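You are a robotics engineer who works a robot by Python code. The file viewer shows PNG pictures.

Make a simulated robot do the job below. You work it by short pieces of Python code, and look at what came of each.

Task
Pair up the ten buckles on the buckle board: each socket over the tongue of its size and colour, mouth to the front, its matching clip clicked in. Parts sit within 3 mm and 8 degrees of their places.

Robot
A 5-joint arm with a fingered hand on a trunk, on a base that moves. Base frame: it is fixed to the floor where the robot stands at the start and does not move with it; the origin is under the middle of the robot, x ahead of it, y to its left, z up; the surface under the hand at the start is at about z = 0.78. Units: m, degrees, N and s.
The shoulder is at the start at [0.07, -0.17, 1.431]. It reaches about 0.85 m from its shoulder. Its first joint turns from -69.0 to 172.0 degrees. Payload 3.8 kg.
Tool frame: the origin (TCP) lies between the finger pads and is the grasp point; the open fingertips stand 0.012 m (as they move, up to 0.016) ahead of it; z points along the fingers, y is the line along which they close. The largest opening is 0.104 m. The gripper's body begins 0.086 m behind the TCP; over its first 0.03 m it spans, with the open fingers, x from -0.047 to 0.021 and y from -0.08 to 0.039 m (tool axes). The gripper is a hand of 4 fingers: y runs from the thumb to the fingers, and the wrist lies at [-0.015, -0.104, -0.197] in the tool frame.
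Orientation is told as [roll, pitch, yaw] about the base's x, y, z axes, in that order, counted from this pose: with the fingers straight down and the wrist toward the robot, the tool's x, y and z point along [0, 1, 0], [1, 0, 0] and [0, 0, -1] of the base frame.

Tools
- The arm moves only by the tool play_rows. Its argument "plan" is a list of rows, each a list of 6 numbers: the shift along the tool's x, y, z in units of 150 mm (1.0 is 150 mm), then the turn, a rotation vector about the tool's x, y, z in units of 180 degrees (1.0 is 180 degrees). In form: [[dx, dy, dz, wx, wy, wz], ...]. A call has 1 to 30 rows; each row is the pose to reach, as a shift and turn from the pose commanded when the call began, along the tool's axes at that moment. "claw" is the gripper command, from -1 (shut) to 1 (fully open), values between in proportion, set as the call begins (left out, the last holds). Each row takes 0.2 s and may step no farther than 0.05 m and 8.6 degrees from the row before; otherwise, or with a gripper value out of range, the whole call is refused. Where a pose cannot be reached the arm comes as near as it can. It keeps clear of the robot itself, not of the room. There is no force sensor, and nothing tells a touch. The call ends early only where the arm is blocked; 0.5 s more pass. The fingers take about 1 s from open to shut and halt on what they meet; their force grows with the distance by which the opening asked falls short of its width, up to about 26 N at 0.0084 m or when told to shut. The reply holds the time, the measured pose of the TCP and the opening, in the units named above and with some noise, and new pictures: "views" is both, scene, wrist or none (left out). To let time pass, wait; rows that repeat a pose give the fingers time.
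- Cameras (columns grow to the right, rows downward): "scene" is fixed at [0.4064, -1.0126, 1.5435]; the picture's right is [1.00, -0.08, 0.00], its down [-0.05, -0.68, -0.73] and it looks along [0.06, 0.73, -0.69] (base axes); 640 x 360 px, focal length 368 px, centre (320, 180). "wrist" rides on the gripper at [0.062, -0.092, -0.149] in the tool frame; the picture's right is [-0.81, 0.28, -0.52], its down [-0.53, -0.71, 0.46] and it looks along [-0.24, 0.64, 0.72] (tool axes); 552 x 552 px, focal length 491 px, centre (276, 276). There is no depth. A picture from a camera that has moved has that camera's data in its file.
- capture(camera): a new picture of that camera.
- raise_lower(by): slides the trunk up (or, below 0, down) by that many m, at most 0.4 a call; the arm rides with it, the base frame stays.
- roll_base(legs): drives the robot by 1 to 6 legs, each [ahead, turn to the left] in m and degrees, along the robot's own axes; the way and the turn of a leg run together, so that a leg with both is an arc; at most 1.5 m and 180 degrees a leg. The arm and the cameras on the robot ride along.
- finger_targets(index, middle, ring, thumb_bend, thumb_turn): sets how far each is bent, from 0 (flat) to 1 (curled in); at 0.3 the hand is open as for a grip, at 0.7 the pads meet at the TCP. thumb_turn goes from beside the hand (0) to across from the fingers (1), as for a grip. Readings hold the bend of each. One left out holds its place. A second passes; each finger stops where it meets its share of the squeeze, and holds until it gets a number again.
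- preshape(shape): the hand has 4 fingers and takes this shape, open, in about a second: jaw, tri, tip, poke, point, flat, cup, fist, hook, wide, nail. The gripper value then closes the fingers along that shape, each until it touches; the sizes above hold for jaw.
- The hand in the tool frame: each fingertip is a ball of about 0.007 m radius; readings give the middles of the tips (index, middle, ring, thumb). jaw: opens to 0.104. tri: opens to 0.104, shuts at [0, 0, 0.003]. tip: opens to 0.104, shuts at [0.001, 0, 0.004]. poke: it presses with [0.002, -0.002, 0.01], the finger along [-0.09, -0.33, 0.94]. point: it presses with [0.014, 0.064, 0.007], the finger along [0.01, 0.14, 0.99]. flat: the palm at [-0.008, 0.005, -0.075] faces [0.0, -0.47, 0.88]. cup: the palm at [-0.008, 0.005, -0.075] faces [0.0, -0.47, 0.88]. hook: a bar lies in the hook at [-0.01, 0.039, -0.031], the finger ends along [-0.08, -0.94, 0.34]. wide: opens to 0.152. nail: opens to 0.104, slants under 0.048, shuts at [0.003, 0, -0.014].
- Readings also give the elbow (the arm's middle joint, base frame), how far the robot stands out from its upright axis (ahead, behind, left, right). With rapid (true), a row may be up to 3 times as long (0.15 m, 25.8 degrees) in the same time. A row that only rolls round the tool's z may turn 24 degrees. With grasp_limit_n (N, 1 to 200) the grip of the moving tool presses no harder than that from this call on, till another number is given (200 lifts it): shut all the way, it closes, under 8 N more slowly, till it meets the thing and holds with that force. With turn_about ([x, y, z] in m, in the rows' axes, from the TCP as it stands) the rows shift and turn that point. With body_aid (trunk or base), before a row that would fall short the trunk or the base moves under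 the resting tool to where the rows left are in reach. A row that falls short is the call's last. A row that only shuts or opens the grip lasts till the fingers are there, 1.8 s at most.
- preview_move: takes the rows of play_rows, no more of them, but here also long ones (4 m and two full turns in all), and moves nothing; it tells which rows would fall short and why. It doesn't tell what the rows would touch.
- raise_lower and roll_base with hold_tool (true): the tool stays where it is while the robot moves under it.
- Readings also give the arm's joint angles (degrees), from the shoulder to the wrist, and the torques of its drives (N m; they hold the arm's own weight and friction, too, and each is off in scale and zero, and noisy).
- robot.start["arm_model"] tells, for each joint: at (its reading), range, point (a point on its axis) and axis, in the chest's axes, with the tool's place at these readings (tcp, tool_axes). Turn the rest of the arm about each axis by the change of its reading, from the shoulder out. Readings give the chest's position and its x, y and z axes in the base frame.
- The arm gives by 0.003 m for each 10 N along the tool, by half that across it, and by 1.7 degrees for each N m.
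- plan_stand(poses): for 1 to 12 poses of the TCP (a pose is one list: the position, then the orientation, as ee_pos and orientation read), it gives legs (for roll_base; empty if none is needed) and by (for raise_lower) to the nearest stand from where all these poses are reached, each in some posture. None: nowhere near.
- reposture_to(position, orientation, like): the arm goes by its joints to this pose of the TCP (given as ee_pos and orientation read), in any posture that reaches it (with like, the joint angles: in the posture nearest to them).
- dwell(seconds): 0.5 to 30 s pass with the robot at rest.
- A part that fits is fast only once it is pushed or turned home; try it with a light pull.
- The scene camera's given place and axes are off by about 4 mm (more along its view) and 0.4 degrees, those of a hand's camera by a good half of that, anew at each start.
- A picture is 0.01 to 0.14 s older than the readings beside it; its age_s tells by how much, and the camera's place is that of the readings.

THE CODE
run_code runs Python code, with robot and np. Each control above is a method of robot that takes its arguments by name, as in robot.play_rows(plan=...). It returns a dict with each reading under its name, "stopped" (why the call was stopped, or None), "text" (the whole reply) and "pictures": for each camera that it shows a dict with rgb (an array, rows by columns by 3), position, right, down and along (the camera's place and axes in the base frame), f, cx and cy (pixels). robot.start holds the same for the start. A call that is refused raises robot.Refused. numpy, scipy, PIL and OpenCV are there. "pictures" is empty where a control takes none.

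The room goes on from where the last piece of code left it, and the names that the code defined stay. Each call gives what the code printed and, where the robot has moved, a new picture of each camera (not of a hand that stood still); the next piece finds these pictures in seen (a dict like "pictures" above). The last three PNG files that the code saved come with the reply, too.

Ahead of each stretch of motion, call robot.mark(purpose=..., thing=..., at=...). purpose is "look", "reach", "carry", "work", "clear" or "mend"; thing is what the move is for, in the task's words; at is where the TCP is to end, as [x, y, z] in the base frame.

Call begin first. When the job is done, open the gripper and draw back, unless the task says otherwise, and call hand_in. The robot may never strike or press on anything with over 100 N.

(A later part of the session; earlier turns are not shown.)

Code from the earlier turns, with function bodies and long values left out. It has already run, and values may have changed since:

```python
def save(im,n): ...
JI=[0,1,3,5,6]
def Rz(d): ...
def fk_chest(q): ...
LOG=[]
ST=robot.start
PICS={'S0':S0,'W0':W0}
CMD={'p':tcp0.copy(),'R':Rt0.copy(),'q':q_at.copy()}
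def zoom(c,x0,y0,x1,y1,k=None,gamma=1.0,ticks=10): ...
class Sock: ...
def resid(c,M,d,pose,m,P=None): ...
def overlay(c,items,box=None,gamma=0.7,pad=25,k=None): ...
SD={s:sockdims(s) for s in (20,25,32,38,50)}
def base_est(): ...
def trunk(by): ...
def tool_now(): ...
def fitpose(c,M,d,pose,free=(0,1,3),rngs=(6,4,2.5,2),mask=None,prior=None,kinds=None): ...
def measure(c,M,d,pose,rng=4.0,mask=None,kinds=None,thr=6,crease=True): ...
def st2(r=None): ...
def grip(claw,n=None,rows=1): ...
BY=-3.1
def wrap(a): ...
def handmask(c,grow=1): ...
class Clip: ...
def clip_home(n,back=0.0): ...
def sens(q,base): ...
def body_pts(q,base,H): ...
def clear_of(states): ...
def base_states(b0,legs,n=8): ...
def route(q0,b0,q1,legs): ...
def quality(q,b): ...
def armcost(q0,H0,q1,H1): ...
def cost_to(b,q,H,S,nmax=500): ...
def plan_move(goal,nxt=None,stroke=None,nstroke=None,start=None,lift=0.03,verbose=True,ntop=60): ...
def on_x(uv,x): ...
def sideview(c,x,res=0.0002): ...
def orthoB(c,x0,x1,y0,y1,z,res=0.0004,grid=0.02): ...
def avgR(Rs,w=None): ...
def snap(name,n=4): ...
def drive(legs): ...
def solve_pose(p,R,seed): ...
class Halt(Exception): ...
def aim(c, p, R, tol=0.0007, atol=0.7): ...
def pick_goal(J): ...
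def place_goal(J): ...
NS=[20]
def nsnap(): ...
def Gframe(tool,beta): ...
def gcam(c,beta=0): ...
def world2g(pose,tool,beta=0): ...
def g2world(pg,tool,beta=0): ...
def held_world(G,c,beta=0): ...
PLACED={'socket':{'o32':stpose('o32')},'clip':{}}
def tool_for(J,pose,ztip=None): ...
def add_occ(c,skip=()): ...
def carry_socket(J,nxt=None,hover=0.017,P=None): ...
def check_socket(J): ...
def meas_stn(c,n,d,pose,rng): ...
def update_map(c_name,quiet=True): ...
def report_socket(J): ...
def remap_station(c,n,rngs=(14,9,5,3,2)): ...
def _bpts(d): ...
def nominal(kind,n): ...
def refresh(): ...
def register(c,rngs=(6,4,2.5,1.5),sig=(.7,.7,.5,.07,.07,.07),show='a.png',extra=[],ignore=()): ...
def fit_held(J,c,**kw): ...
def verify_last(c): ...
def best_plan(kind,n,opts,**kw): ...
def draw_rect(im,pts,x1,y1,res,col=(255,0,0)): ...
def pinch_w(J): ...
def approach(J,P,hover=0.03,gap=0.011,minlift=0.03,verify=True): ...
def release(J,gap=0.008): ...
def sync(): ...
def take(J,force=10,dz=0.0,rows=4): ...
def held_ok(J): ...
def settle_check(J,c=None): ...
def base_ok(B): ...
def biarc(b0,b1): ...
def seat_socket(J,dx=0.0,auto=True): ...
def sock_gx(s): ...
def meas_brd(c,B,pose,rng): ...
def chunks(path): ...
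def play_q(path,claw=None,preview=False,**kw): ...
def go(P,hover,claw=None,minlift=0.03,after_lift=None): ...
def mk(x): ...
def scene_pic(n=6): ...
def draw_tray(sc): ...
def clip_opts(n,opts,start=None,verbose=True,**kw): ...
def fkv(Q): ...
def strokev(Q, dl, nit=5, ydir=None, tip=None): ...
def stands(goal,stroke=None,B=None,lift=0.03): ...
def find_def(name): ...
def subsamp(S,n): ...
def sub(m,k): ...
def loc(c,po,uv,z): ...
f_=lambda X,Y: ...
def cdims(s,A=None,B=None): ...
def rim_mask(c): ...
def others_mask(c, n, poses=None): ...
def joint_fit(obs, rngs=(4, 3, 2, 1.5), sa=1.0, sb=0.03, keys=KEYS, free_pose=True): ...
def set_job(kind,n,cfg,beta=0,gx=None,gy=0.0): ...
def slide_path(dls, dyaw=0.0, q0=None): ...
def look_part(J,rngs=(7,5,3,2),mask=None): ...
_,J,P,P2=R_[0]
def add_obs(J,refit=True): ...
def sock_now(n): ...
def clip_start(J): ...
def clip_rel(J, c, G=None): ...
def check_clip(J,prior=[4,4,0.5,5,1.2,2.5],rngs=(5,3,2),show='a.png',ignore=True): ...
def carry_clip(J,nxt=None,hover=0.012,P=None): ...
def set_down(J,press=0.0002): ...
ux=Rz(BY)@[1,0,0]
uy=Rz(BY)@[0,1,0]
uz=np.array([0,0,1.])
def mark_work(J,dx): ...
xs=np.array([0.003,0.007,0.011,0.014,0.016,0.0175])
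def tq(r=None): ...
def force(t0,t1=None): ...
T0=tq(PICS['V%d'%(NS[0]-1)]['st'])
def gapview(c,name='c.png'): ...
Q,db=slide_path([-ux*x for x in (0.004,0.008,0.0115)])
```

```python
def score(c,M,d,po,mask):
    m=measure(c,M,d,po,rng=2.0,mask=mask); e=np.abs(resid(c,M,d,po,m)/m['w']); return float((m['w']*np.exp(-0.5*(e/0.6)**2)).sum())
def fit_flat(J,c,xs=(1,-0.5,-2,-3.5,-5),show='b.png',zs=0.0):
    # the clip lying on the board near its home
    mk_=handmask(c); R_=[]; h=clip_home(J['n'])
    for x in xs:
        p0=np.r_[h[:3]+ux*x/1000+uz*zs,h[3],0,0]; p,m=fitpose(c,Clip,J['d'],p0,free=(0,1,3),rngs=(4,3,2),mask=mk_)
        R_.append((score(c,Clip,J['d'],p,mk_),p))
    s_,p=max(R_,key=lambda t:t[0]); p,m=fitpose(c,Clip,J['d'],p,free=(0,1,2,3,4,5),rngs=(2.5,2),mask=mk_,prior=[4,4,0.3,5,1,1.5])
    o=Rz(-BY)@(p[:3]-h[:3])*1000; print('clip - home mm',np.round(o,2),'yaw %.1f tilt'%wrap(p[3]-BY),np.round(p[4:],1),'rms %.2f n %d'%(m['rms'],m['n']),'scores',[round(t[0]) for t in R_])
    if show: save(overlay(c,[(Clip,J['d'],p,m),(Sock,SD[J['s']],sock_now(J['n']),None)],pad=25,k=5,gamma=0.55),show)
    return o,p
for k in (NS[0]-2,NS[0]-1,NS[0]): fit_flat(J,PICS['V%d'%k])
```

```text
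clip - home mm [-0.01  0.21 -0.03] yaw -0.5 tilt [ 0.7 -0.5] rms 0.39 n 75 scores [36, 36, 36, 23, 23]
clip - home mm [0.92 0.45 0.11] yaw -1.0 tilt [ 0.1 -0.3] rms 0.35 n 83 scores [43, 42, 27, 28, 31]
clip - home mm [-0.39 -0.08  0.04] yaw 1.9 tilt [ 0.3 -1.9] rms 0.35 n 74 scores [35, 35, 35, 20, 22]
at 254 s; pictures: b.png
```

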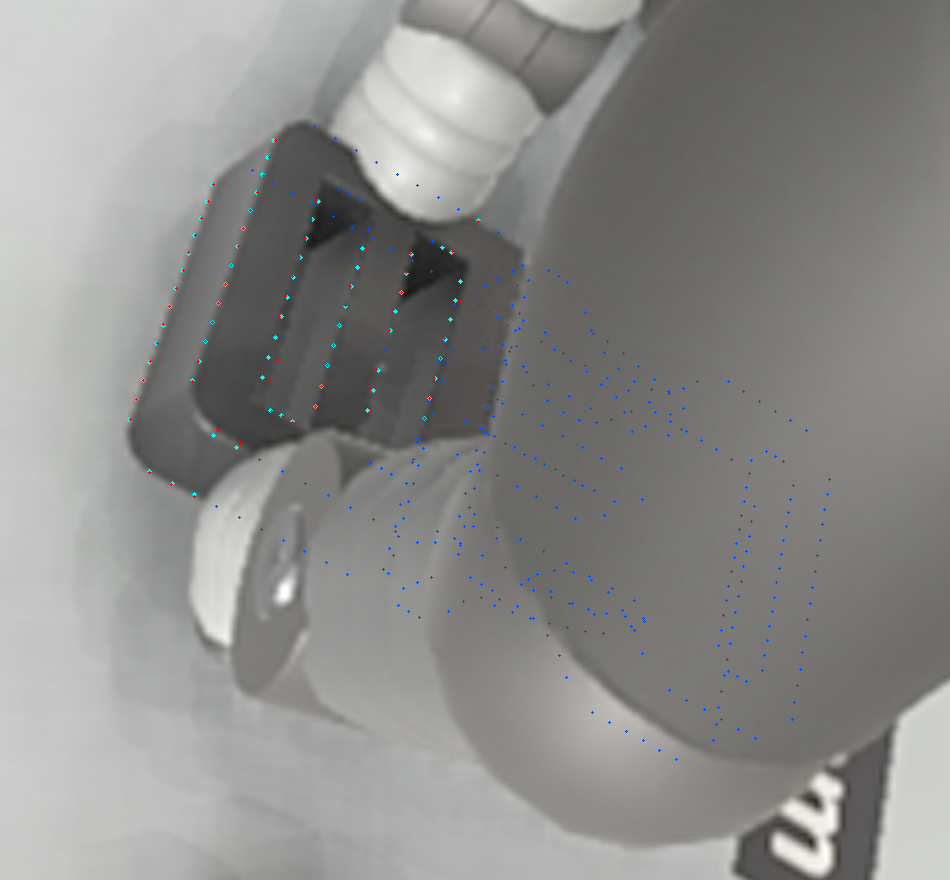

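```python
release(J); JP=J
c=nsnap(); register(c,show=None,ignore=('b20',)); fit_flat(J,c)
print([ (k,PICS[k]['st']['gripper_width']) for k in ['V66','V67','V68','V73','V74','V75']])
save(zoom(PICS['V73'],250,170,400,340,k=7,gamma=0.7)[0],'a.png')
```

```text
z cmd 0.8053 ee [0.5244, -0.2103, 0.8042] [-3.1, 0.0, 85.9] w 0.0382 tips [0.0006, 0.0249, 0.0038] [-0.0006, -0.0228, 0.0024] tq [ 0.15  9.91 -0.25  0.42  0.03] dq [ 0.15 -0.06  0.04 -0.17 -0.25]
register dv [ 0.31  0.43  0.1   0.01 -0.07  0.07] sd [0.05 0.09 0.12] rms 0.15 {'b38': 47, 'o20': 56, 'o32': 49, 'b25': 7, 'b20': 24, 'B': 32, 'sb50': 16, 'so25': 43, 'sb38': 62, 'so20': 93, 'so38': 30}
clip - home mm [-4.3  -1.44 -0.02] yaw 1.4 tilt [ 0.5 -0.1] rms 0.28 n 91 scores [22, 22, 21, 50, 50]
[('V66', 0.0367), ('V67', 0.0664), ('V68', 0.0515), ('V73', 0.0665), ('V74', 0.0665), ('V75', 0.0385)]
at 255 s; pictures: scene, wrist, b.png, a.png
```

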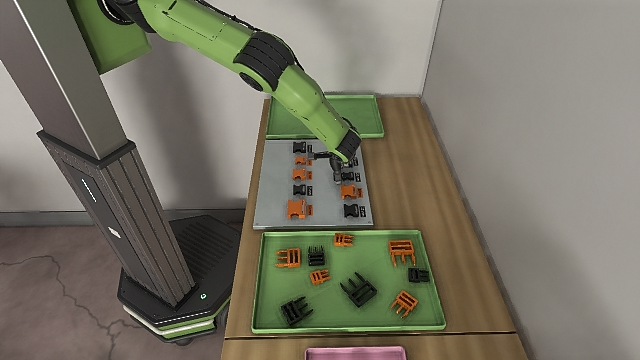

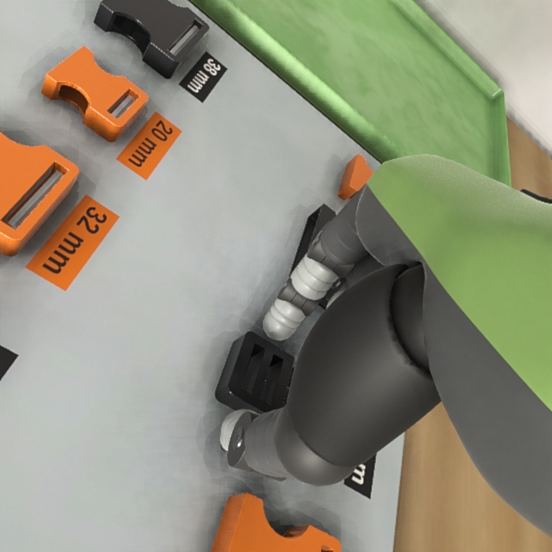

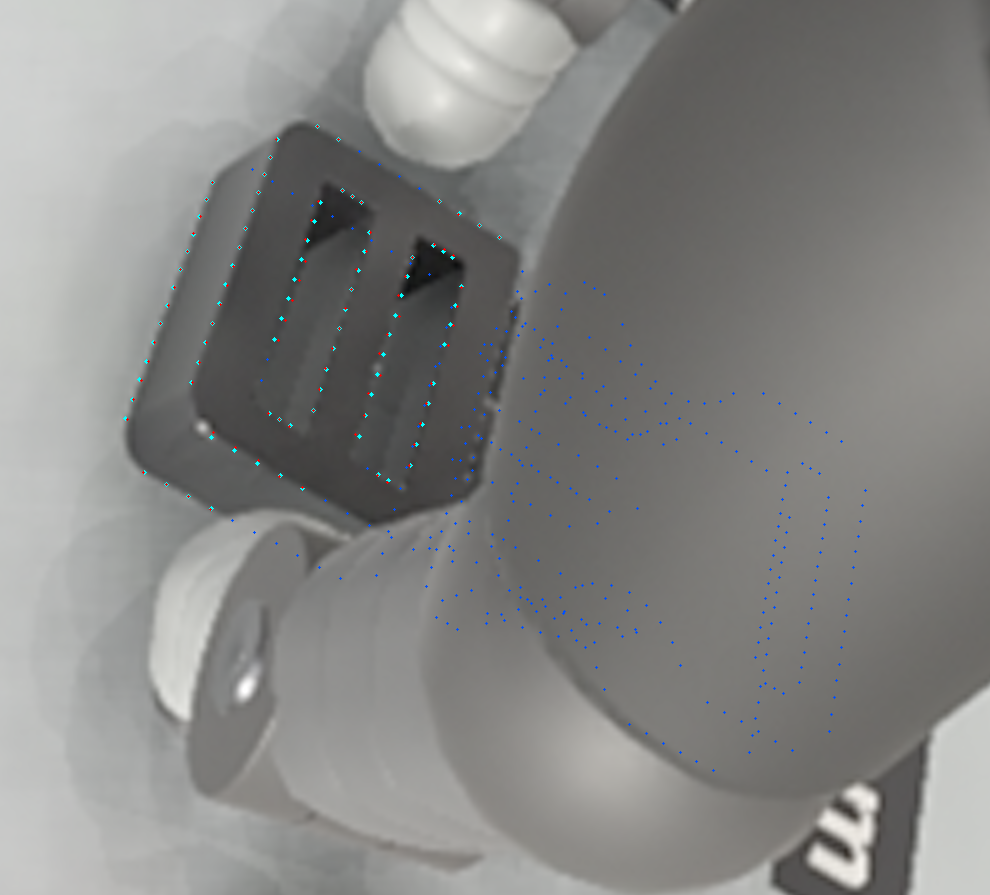

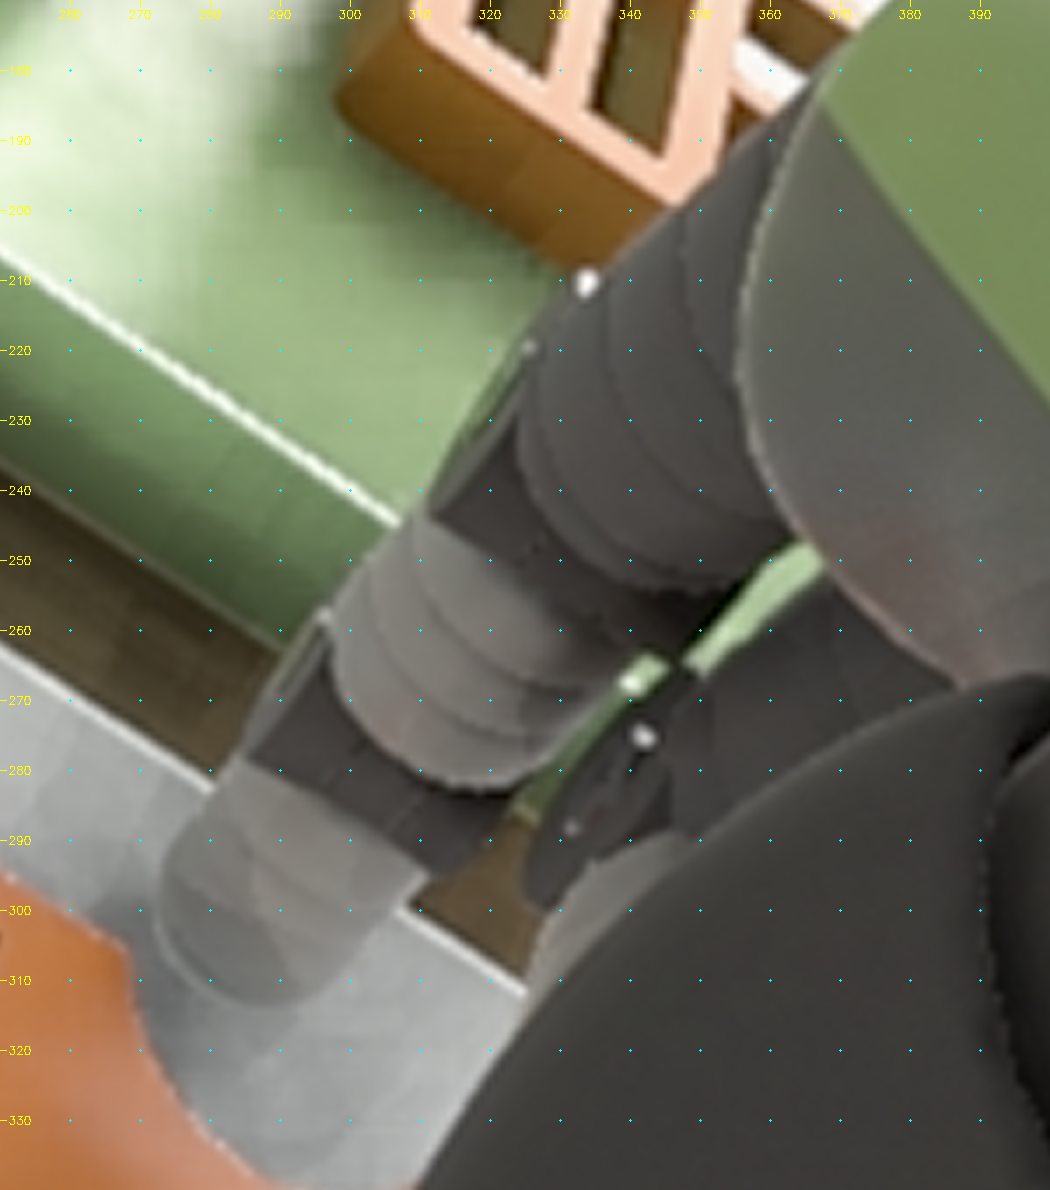

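```python
c=PICS['V%d'%NS[0]]
ims=[zoom(PICS['V%d'%k],270,335,310,410,k=12,gamma=0.45,ticks=0)[0] for k in (NS[0]-3,NS[0]-2,NS[0])]
save(np.hstack(ims),'a.png')
s_=scene_pic(8); save(zoom(s_,315,150,375,200,k=16,gamma=0.7,ticks=0)[0],'b.png')
for tag,r in LOG[-7:]: print(tag,r['clock'],r['ee_pos'],r['orientation'],r['gripper_width'],np.array(r['joint torques'])[JI],r['bend'])
print(LOG[-1][1].get('text',''))
```

```text
rows 248.7 [0.5049, -0.2095, 0.8212] [-0.2, -0.1, 88.9] 0.0223 [ 0.87  8.39 -0.05  0.47  0.03] [0.61, 1.0, 1.0, 0.62, 1.0]
trunk 249.6 [0.506, -0.2086, 0.8043] [-0.2, -0.1, 88.9] 0.0224 [0.49 8.57 0.1  0.45 0.  ] [0.61, 1.0, 1.0, 0.62, 1.0]
rows 250.8 [0.5158, -0.2095, 0.8048] [-0.4, -0.1, 86.1] 0.0223 [ 0.95  8.85 -0.32  0.42 -0.04] [0.61, 1.0, 1.0, 0.62, 1.0]
rows 252.2 [0.5303, -0.2094, 0.8041] [-4.5, -0.4, 86.2] 0.0224 [ 0.85 10.12 -1.37 -0.26 -0.07] [0.61, 1.0, 1.0, 0.61, 1.0]
rows 253.0 [0.5316, -0.2098, 0.8045] [-5.5, -0.1, 86.2] 0.0226 [ 2.81 11.34 -3.56 -1.49 -0.3 ] [0.61, 1.0, 1.0, 0.62, 1.0]
rows 254.0 [0.5278, -0.21, 0.8038] [-3.1, 0.0, 86.1] 0.0221 [-1.07  8.16  1.12  1.08  0.17] [0.61, 1.0, 1.0, 0.62, 1.0]
rows 255.5 [0.5244, -0.2103, 0.8042] [-3.1, 0.0, 85.9] 0.0382 [ 0.15  9.91 -0.25  0.42  0.03] [0.56, 0.93, 0.95, 0.57, 1.0]
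at 255 s; pictures: a.png, b.png
```

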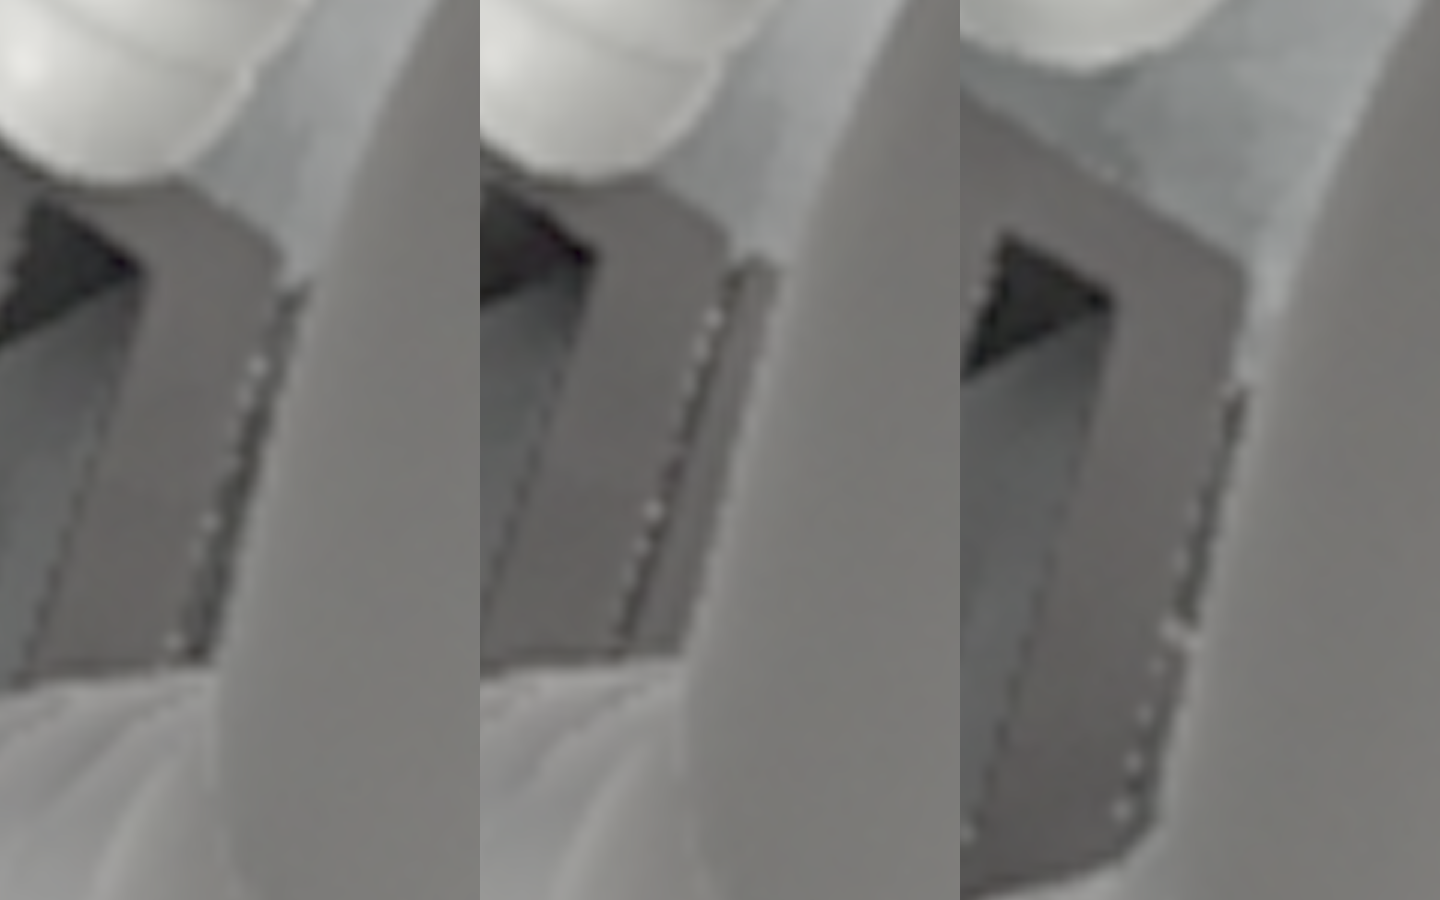

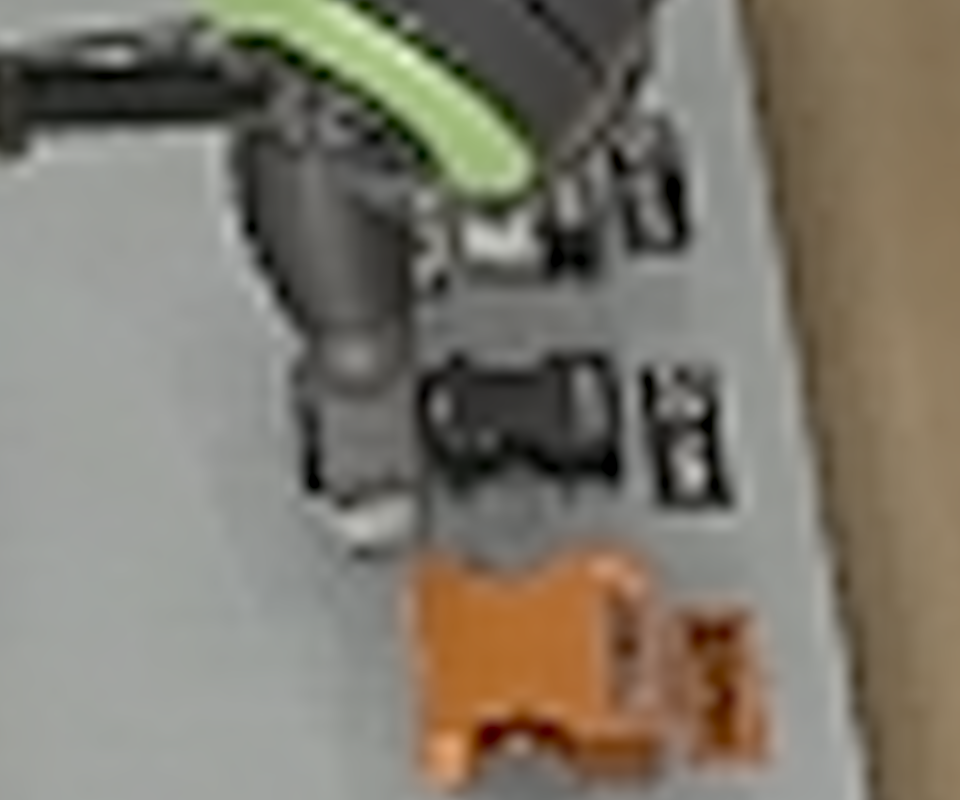

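```python
p=tool_now()[0]; robot.mark(purpose='mend',thing=J['name'],at=[float(x) for x in p])
PLACED['clip'].pop('b20',None)
trunk(0.0006); r=grip(-1,200,rows=4); st2()
Q,db=slide_path([-ux*x+uy*0.0008*x/0.018 for x in (0.003,0.008,0.014,0.018)]); r=play_q(Q); st2(); T0=tq(); print(db)
c=nsnap(); register(c,show=None,ignore=('b20',)); o,p=fit_flat(J,c,xs=(-18,-19.5,-21,-22.5,-24))
```

```text
z cmd 0.8059 ee [0.5257, -0.2101, 0.8047] [-3.0, -0.1, 86.0] w 0.0215 tips [-0.0004, 0.0186, 0.0038] [0.0001, -0.0174, 0.0029] tq [ 0.55  9.35 -0.11  0.46  0.05] dq [ 0.15 -0.06 -0.06  0.13 -0.15]
z cmd 0.8059 ee [0.5076, -0.2079, 0.8057] [1.3, -0.2, 86.0] w 0.0213 tips [-0.0004, 0.0186, 0.0038] [0.0001, -0.0174, 0.0029] tq [ 0.    9.31 -0.29  0.59  0.07] dq [ 0.15  0.01 -0.13  0.22  0.16]
[0.7159 1.8904 3.2696 4.1711]
register dv [ 0.16  0.01 -0.88  0.02 -0.04  0.12] sd [0.04 0.08 0.1 ] rms 0.18 {'b38': 48, 'o20': 57, 'o32': 49, 'b25': 38, 'b20': 47, 'B': 39, 'sb38': 90, 'so20': 90, 'so38': 14}
clip - home mm [-21.95   1.26  -0.01] yaw -0.5 tilt [0.4 2.8] rms 0.37 n 72 scores [15, 23, 29, 25, 20]
at 259 s; pictures: scene, wrist, b.png
```

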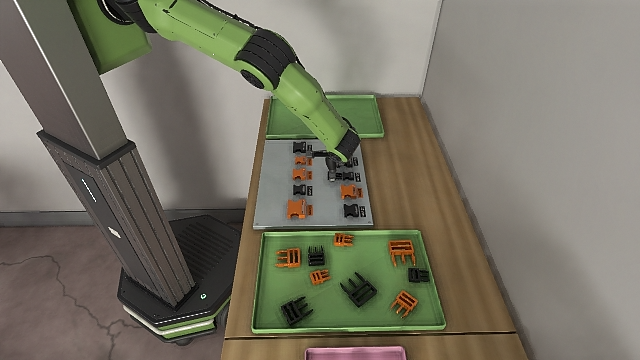

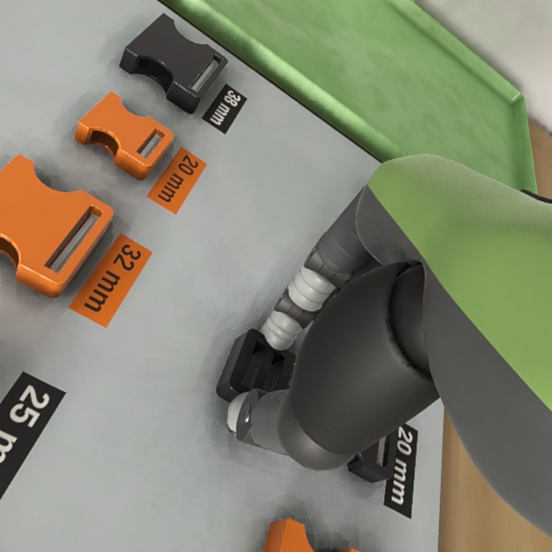

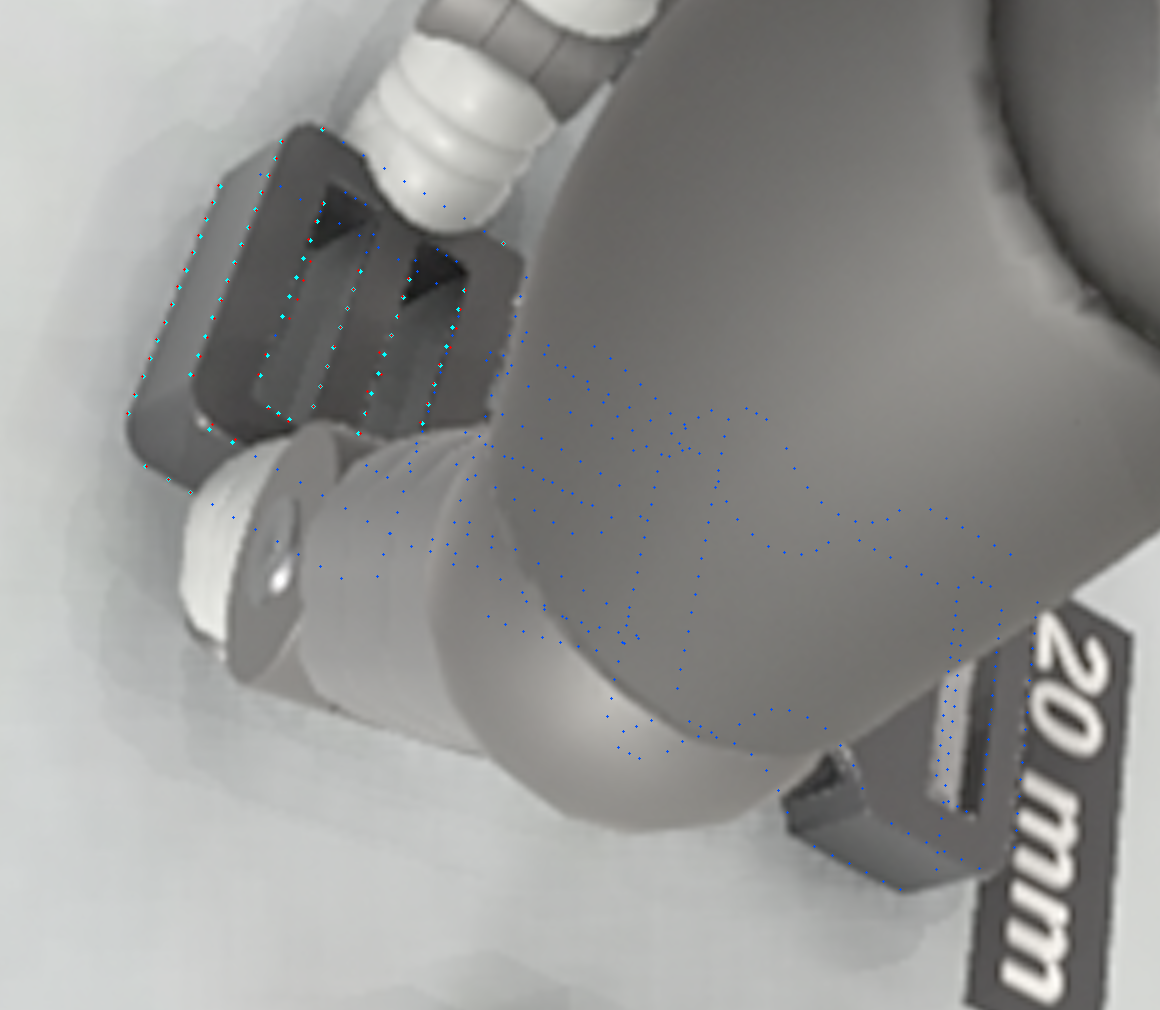

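```python
mark_work(J,0.03)
def step(J,dx,dy=0.0,dz=0.0,xs=None,row=0.005):
    n=max(1,int(np.ceil(abs(dx)/row))); t=np.arange(1,n+1)/n
    Q,db=slide_path([ux*dx*a+(uy*dy+uz*dz)*min(1,a*n/2 if n>1 else 1) for a in t]); r=play_q(Q)
    print('--- step %.1f pivot %.1f'%(dx*1000,db[-1]),'ee',r['ee_pos'],'tq',tq(),'force',force(T0))
    c=nsnap()
    import io,contextlib
    with contextlib.redirect_stdout(io.StringIO()): register(c,show=None,ignore=(J['n'],))
    J['c']=c; return fit_flat(J,c,xs=xs or (1,-0.5,-2,-3.5,-5))
o,p=step(J,0.0155,dy=-0.001,xs=(-4,-5.5,-7,-8.5,-10,-14,-18,-20))
if o[0]>-10:
    o,p=step(J,0.005)
    o,p=step(J,0.004)
    gapview(J['c'])
```

```text
--- step 15.5 pivot -3.6 ee [0.522, -0.2107, 0.8053] tq [1.19 9.19 0.   0.41 0.  ] force [ 1.7  2.7 -3.3]
clip - home mm [-6.05 -0.78 -0.02] yaw -0.1 tilt [0.3 0.2] rms 0.42 n 72 scores [37, 37, 37, 25, 26, 23, 20, 21]
--- step 5.0 pivot -1.2 ee [0.5267, -0.2101, 0.8049] tq [ 1.3   9.28 -0.37  0.55  0.01] force [ 1.4  1.5 -0.2]
clip - home mm [-1.92 -0.59 -0.04] yaw -0.1 tilt [ 0.3 -0.4] rms 0.35 n 71 scores [14, 34, 35, 35, 23]
--- step 4.0 pivot -1.0 ee [0.5298, -0.2099, 0.8047] tq [ 1.54 11.06 -1.76 -0.16 -0.07] force [4.7 0.5 1.1]
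clip - home mm [0.66 0.29 0.05] yaw -0.8 tilt [0.2 0.3] rms 0.29 n 72 scores [34, 34, 28, 26, 27]
at 262 s; pictures: scene, wrist, b.png, c.png
```

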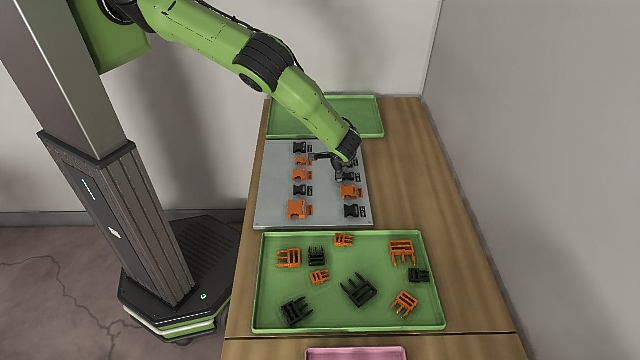

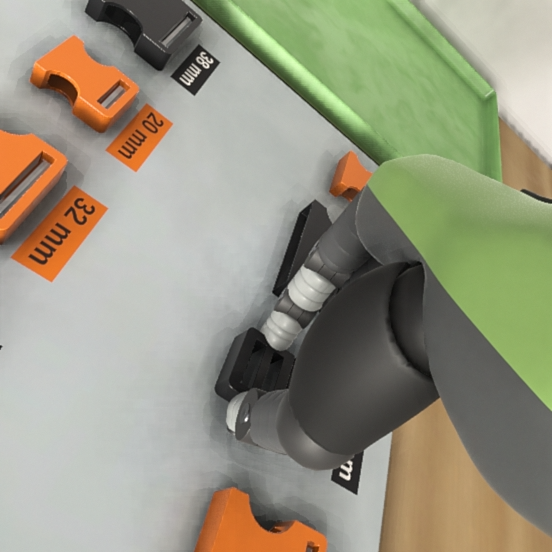

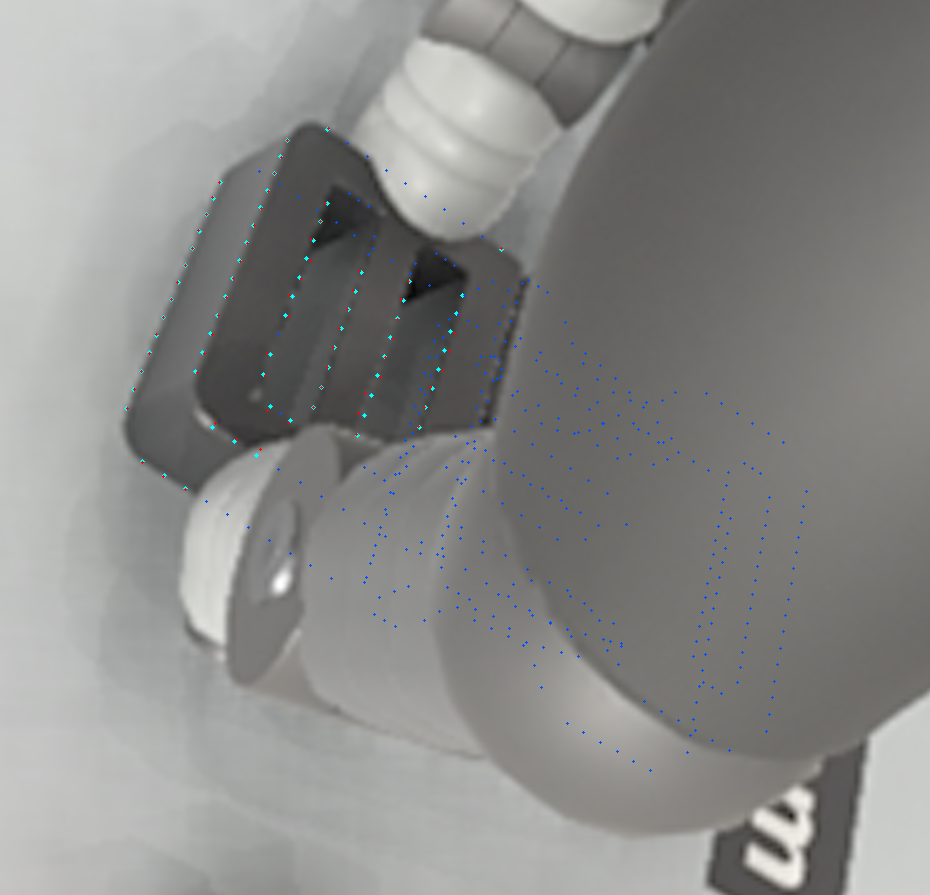

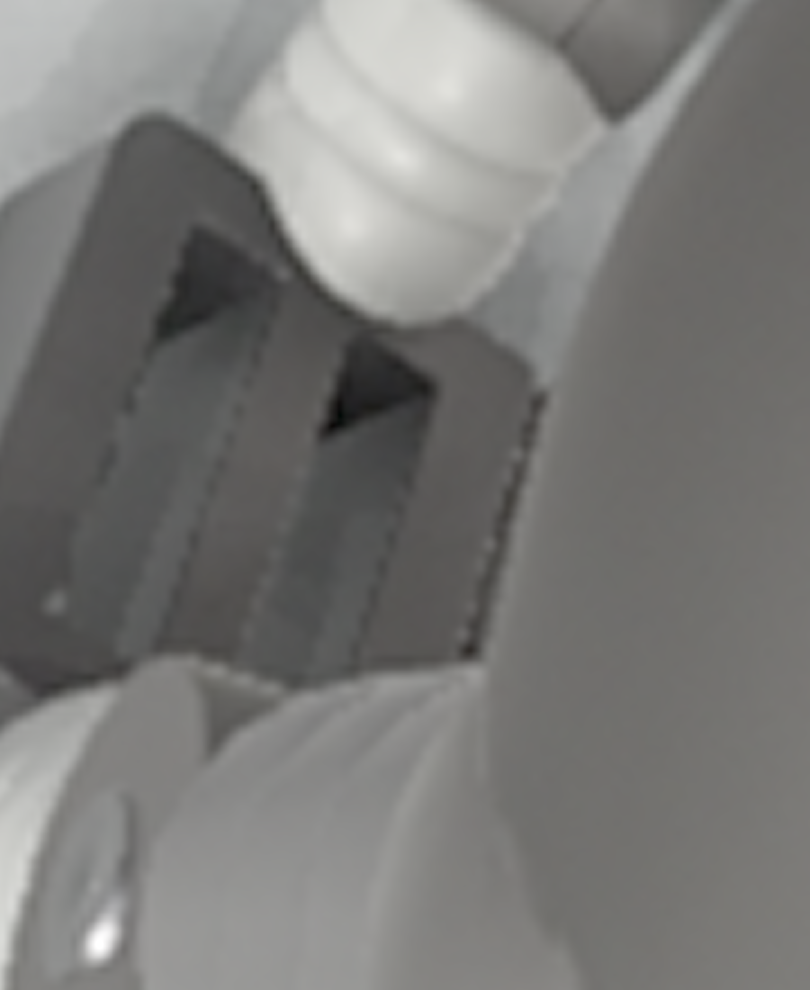

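```python
T0=np.array([1.2,9.2,-0.2,0.47,0.0])
o,p=step(J,0.005); ims=[zoom(J['c'],270,335,310,410,k=12,gamma=0.45,ticks=0)[0]]; st2()
o,p=step(J,0.005); ims.append(zoom(J['c'],270,335,310,410,k=12,gamma=0.45,ticks=0)[0]); st2()
save(np.hstack(ims),'a.png')
```

```text
--- step 5.0 pivot -1.3 ee [0.5312, -0.2091, 0.8052] tq [ 2.34 12.39 -3.51 -1.48 -0.32] force [ 9.5 -0.7 -1.5]
clip - home mm [0.81 0.48 0.06] yaw -1.3 tilt [0.7 0.1] rms 0.28 n 77 scores [37, 37, 26, 26, 26]
z cmd 0.8059 ee [0.5312, -0.2091, 0.8052] [-5.3, -0.2, 86.2] w 0.0214 tips [0.0004, 0.0192, 0.0027] [0.0008, -0.0168, 0.0035] tq [ 2.34 12.39 -3.51 -1.48 -0.32] dq [-0.17 -0.    0.38  0.18  0.08]
--- step 5.0 pivot -1.3 ee [0.5327, -0.2084, 0.8051] tq [ 4.68 14.71 -5.76 -2.65 -0.55] force [16.6 -0.1 -0.4]
clip - home mm [0.89 0.86 0.13] yaw -2.5 tilt [0.3 0.3] rms 0.24 n 82 scores [38, 38, 26, 30, 31]
z cmd 0.8059 ee [0.5327, -0.2084, 0.8051] [-6.3, -0.3, 86.1] w 0.0221 tips [0.0004, 0.0192, 0.0027] [0.0028, -0.0177, 0.0025] tq [ 4.68 14.71 -5.76 -2.65 -0.55] dq [-0.14 -0.08  0.55  0.4   0.23]
at 263 s; pictures: scene, wrist, b.png, a.png
```

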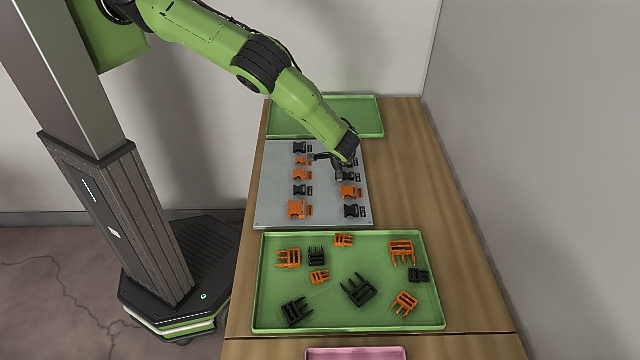

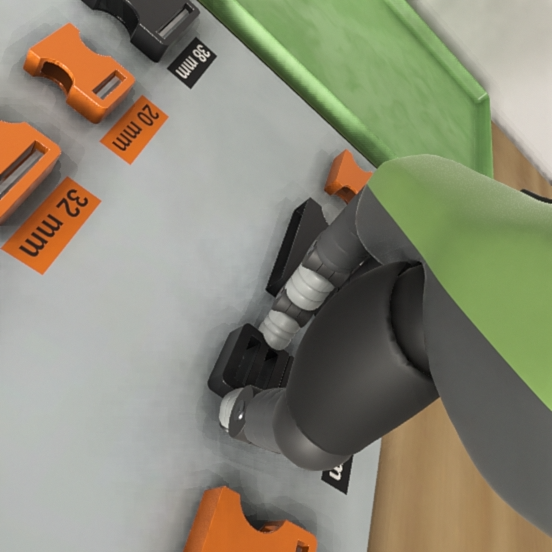

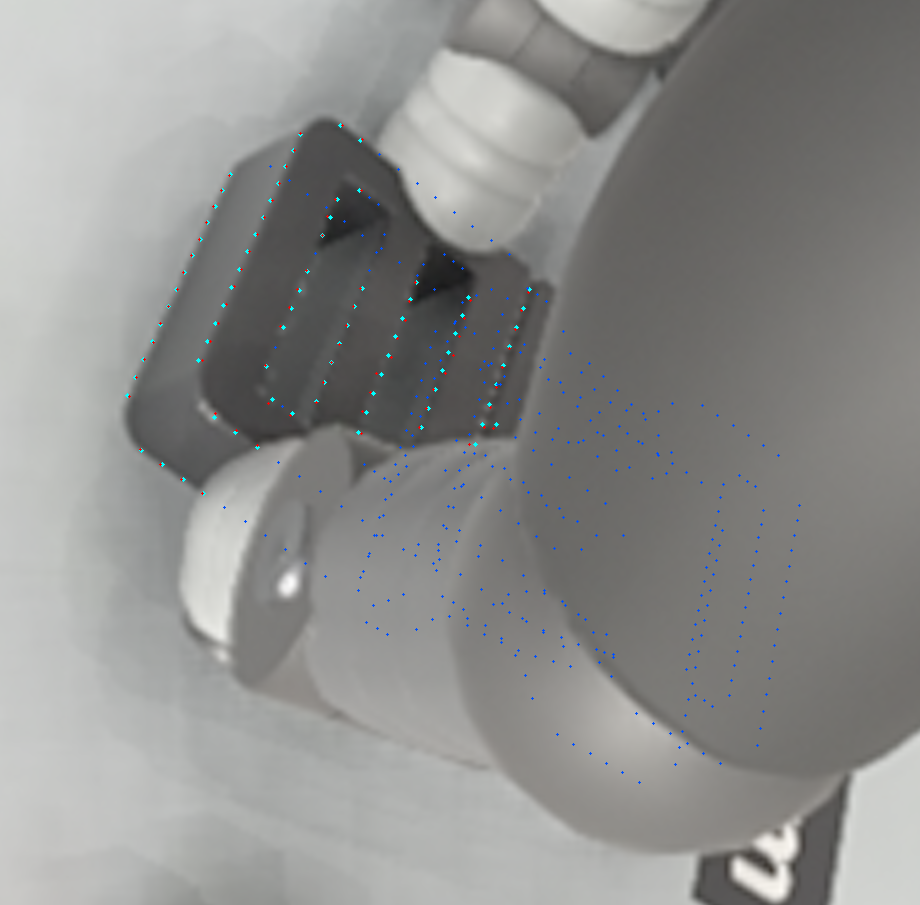

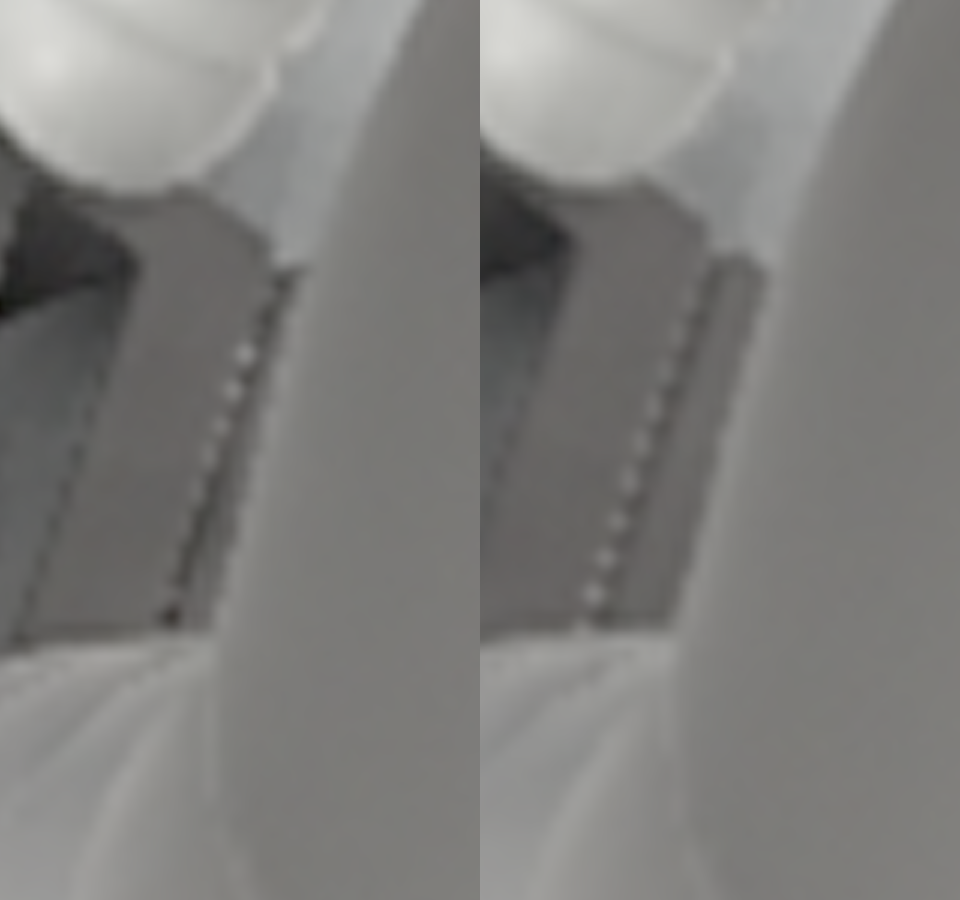

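```python
mark_work(J,-0.016)
o,p=step(J,-0.0155); st2()
if o[0]>-1.5:
    o,p=step(J,-0.0025); st2()
```

```text
--- step -15.5 pivot 3.9 ee [0.5276, -0.2108, 0.8042] tq [-1.1   8.96  1.26  1.33  0.24] force [-5.6 -1.8  2.2]
clip - home mm [-0.73 -0.15 -0.05] yaw 0.6 tilt [-0.1 -0.1] rms 0.31 n 69 scores [35, 35, 35, 24, 24]
z cmd 0.8059 ee [0.5276, -0.2108, 0.8042] [-3.3, -0.3, 85.8] w 0.0215 tips [0.0003, 0.0195, 0.0048] [-0.0005, -0.0158, 0.0019] tq [-1.1   8.96  1.26  1.33  0.24] dq [ 0.25 -0.1  -0.19  0.12 -0.08]
--- step -2.5 pivot 0.6 ee [0.5271, -0.2108, 0.8041] tq [-1.99  7.91  1.88  1.66  0.34] force [-8.2 -2.7  1.9]
clip - home mm [-0.79 -0.17  0.01] yaw 0.6 tilt [ 0.  -0.7] rms 0.25 n 68 scores [33, 33, 33, 14, 18]
z cmd 0.8059 ee [0.5271, -0.2108, 0.8041] [-2.9, -0.1, 85.7] w 0.0212 tips [0.0003, 0.0195, 0.0048] [-0.0005, -0.0158, 0.0019] tq [-1.99  7.91  1.88  1.66  0.34] dq [ 0.31 -0.03 -0.28 -0.21  0.  ]
at 265 s; pictures: scene, wrist, b.png
```

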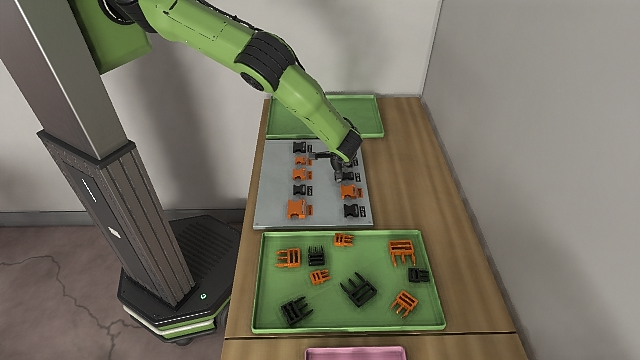

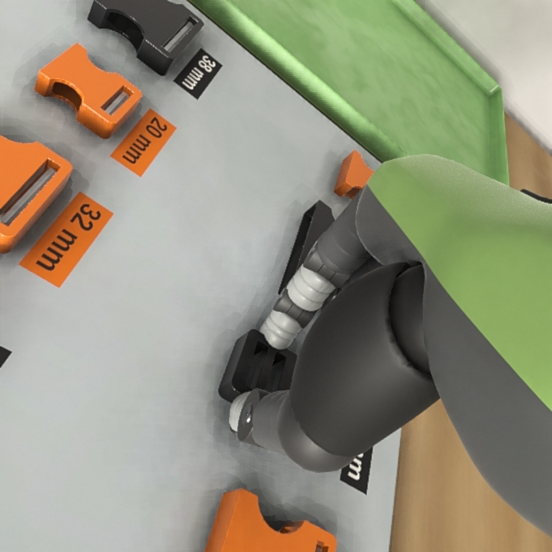

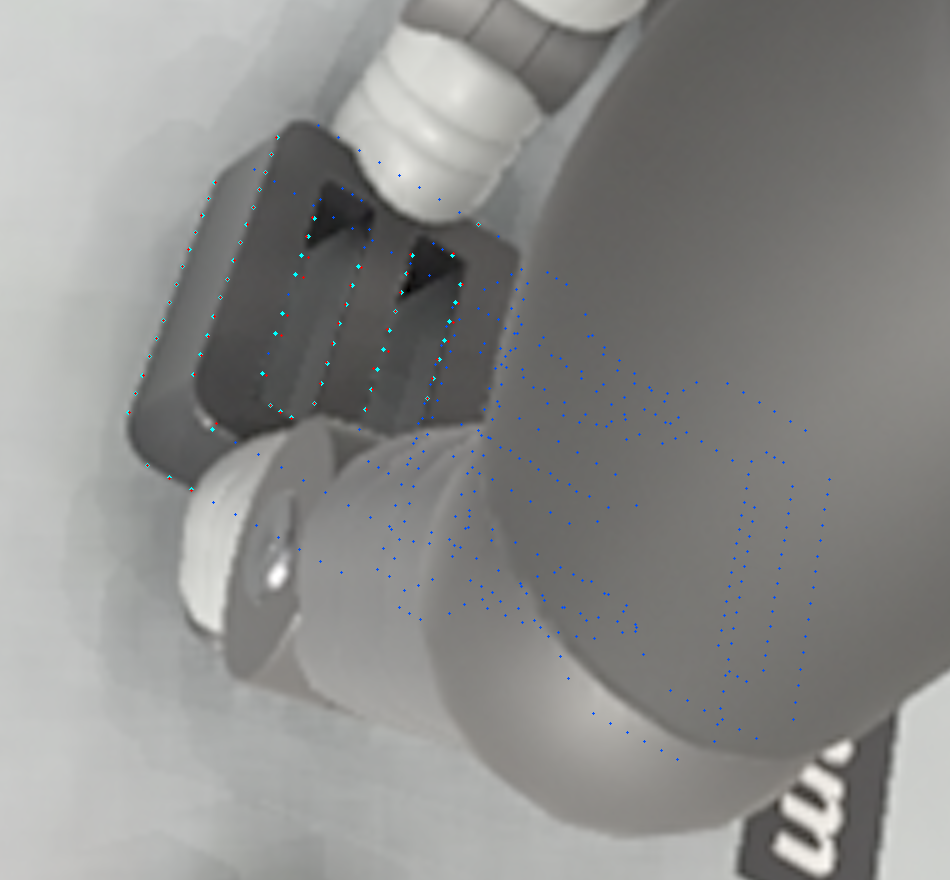

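```python
o,p=step(J,0.007,row=0.0035); st2()
release(J); JP=J
c=nsnap(); register(c,show=None,ignore=('b20',)); fit_flat(J,c); gapview(c)
```

```text
--- step 7.0 pivot -1.7 ee [0.5303, -0.2091, 0.8063] tq [ 0.13  8.6  -0.3   0.26  0.04] force [-0.7 -1.3 -2. ]
clip - home mm [-0.3   0.7  -0.02] yaw -1.2 tilt [ 0.1 -0.7] rms 0.32 n 73 scores [37, 37, 37, 22, 23]
z cmd 0.8059 ee [0.5303, -0.2091, 0.8063] [-4.2, 0.1, 85.9] w 0.0211 tips [0.001, 0.02, 0.0043] [0.0019, -0.0169, 0.0032] tq [ 0.13  8.6  -0.3   0.26  0.04] dq [-0.02  0.04  0.17 -0.27  0.19]
z cmd 0.8059 ee [0.5287, -0.2105, 0.8048] [-4.2, 0.0, 85.9] w 0.0404 tips [0.0001, 0.029, 0.0042] [0.0012, -0.0259, 0.0026] tq [ 0.45 10.31 -0.18  0.4   0.05] dq [-0.02 -0.06 -0.03 -0.07  0.09]
register dv [ 0.68  0.17 -0.31  0.02 -0.07  0.01] sd [0.06 0.11 0.14] rms 0.14 {'b38': 47, 'o20': 54, 'o32': 49, 'b20': 15, 'B': 32, 'sb50': 30, 'so25': 53, 'sb38': 55, 'so20': 94, 'so38': 30}
clip - home mm [ 0.13 -0.57  0.05] yaw 0.4 tilt [ 0.4 -0.1] rms 0.27 n 109 scores [59, 59, 59, 35, 35]
at 267 s; pictures: scene, wrist, b.png, c.png
```

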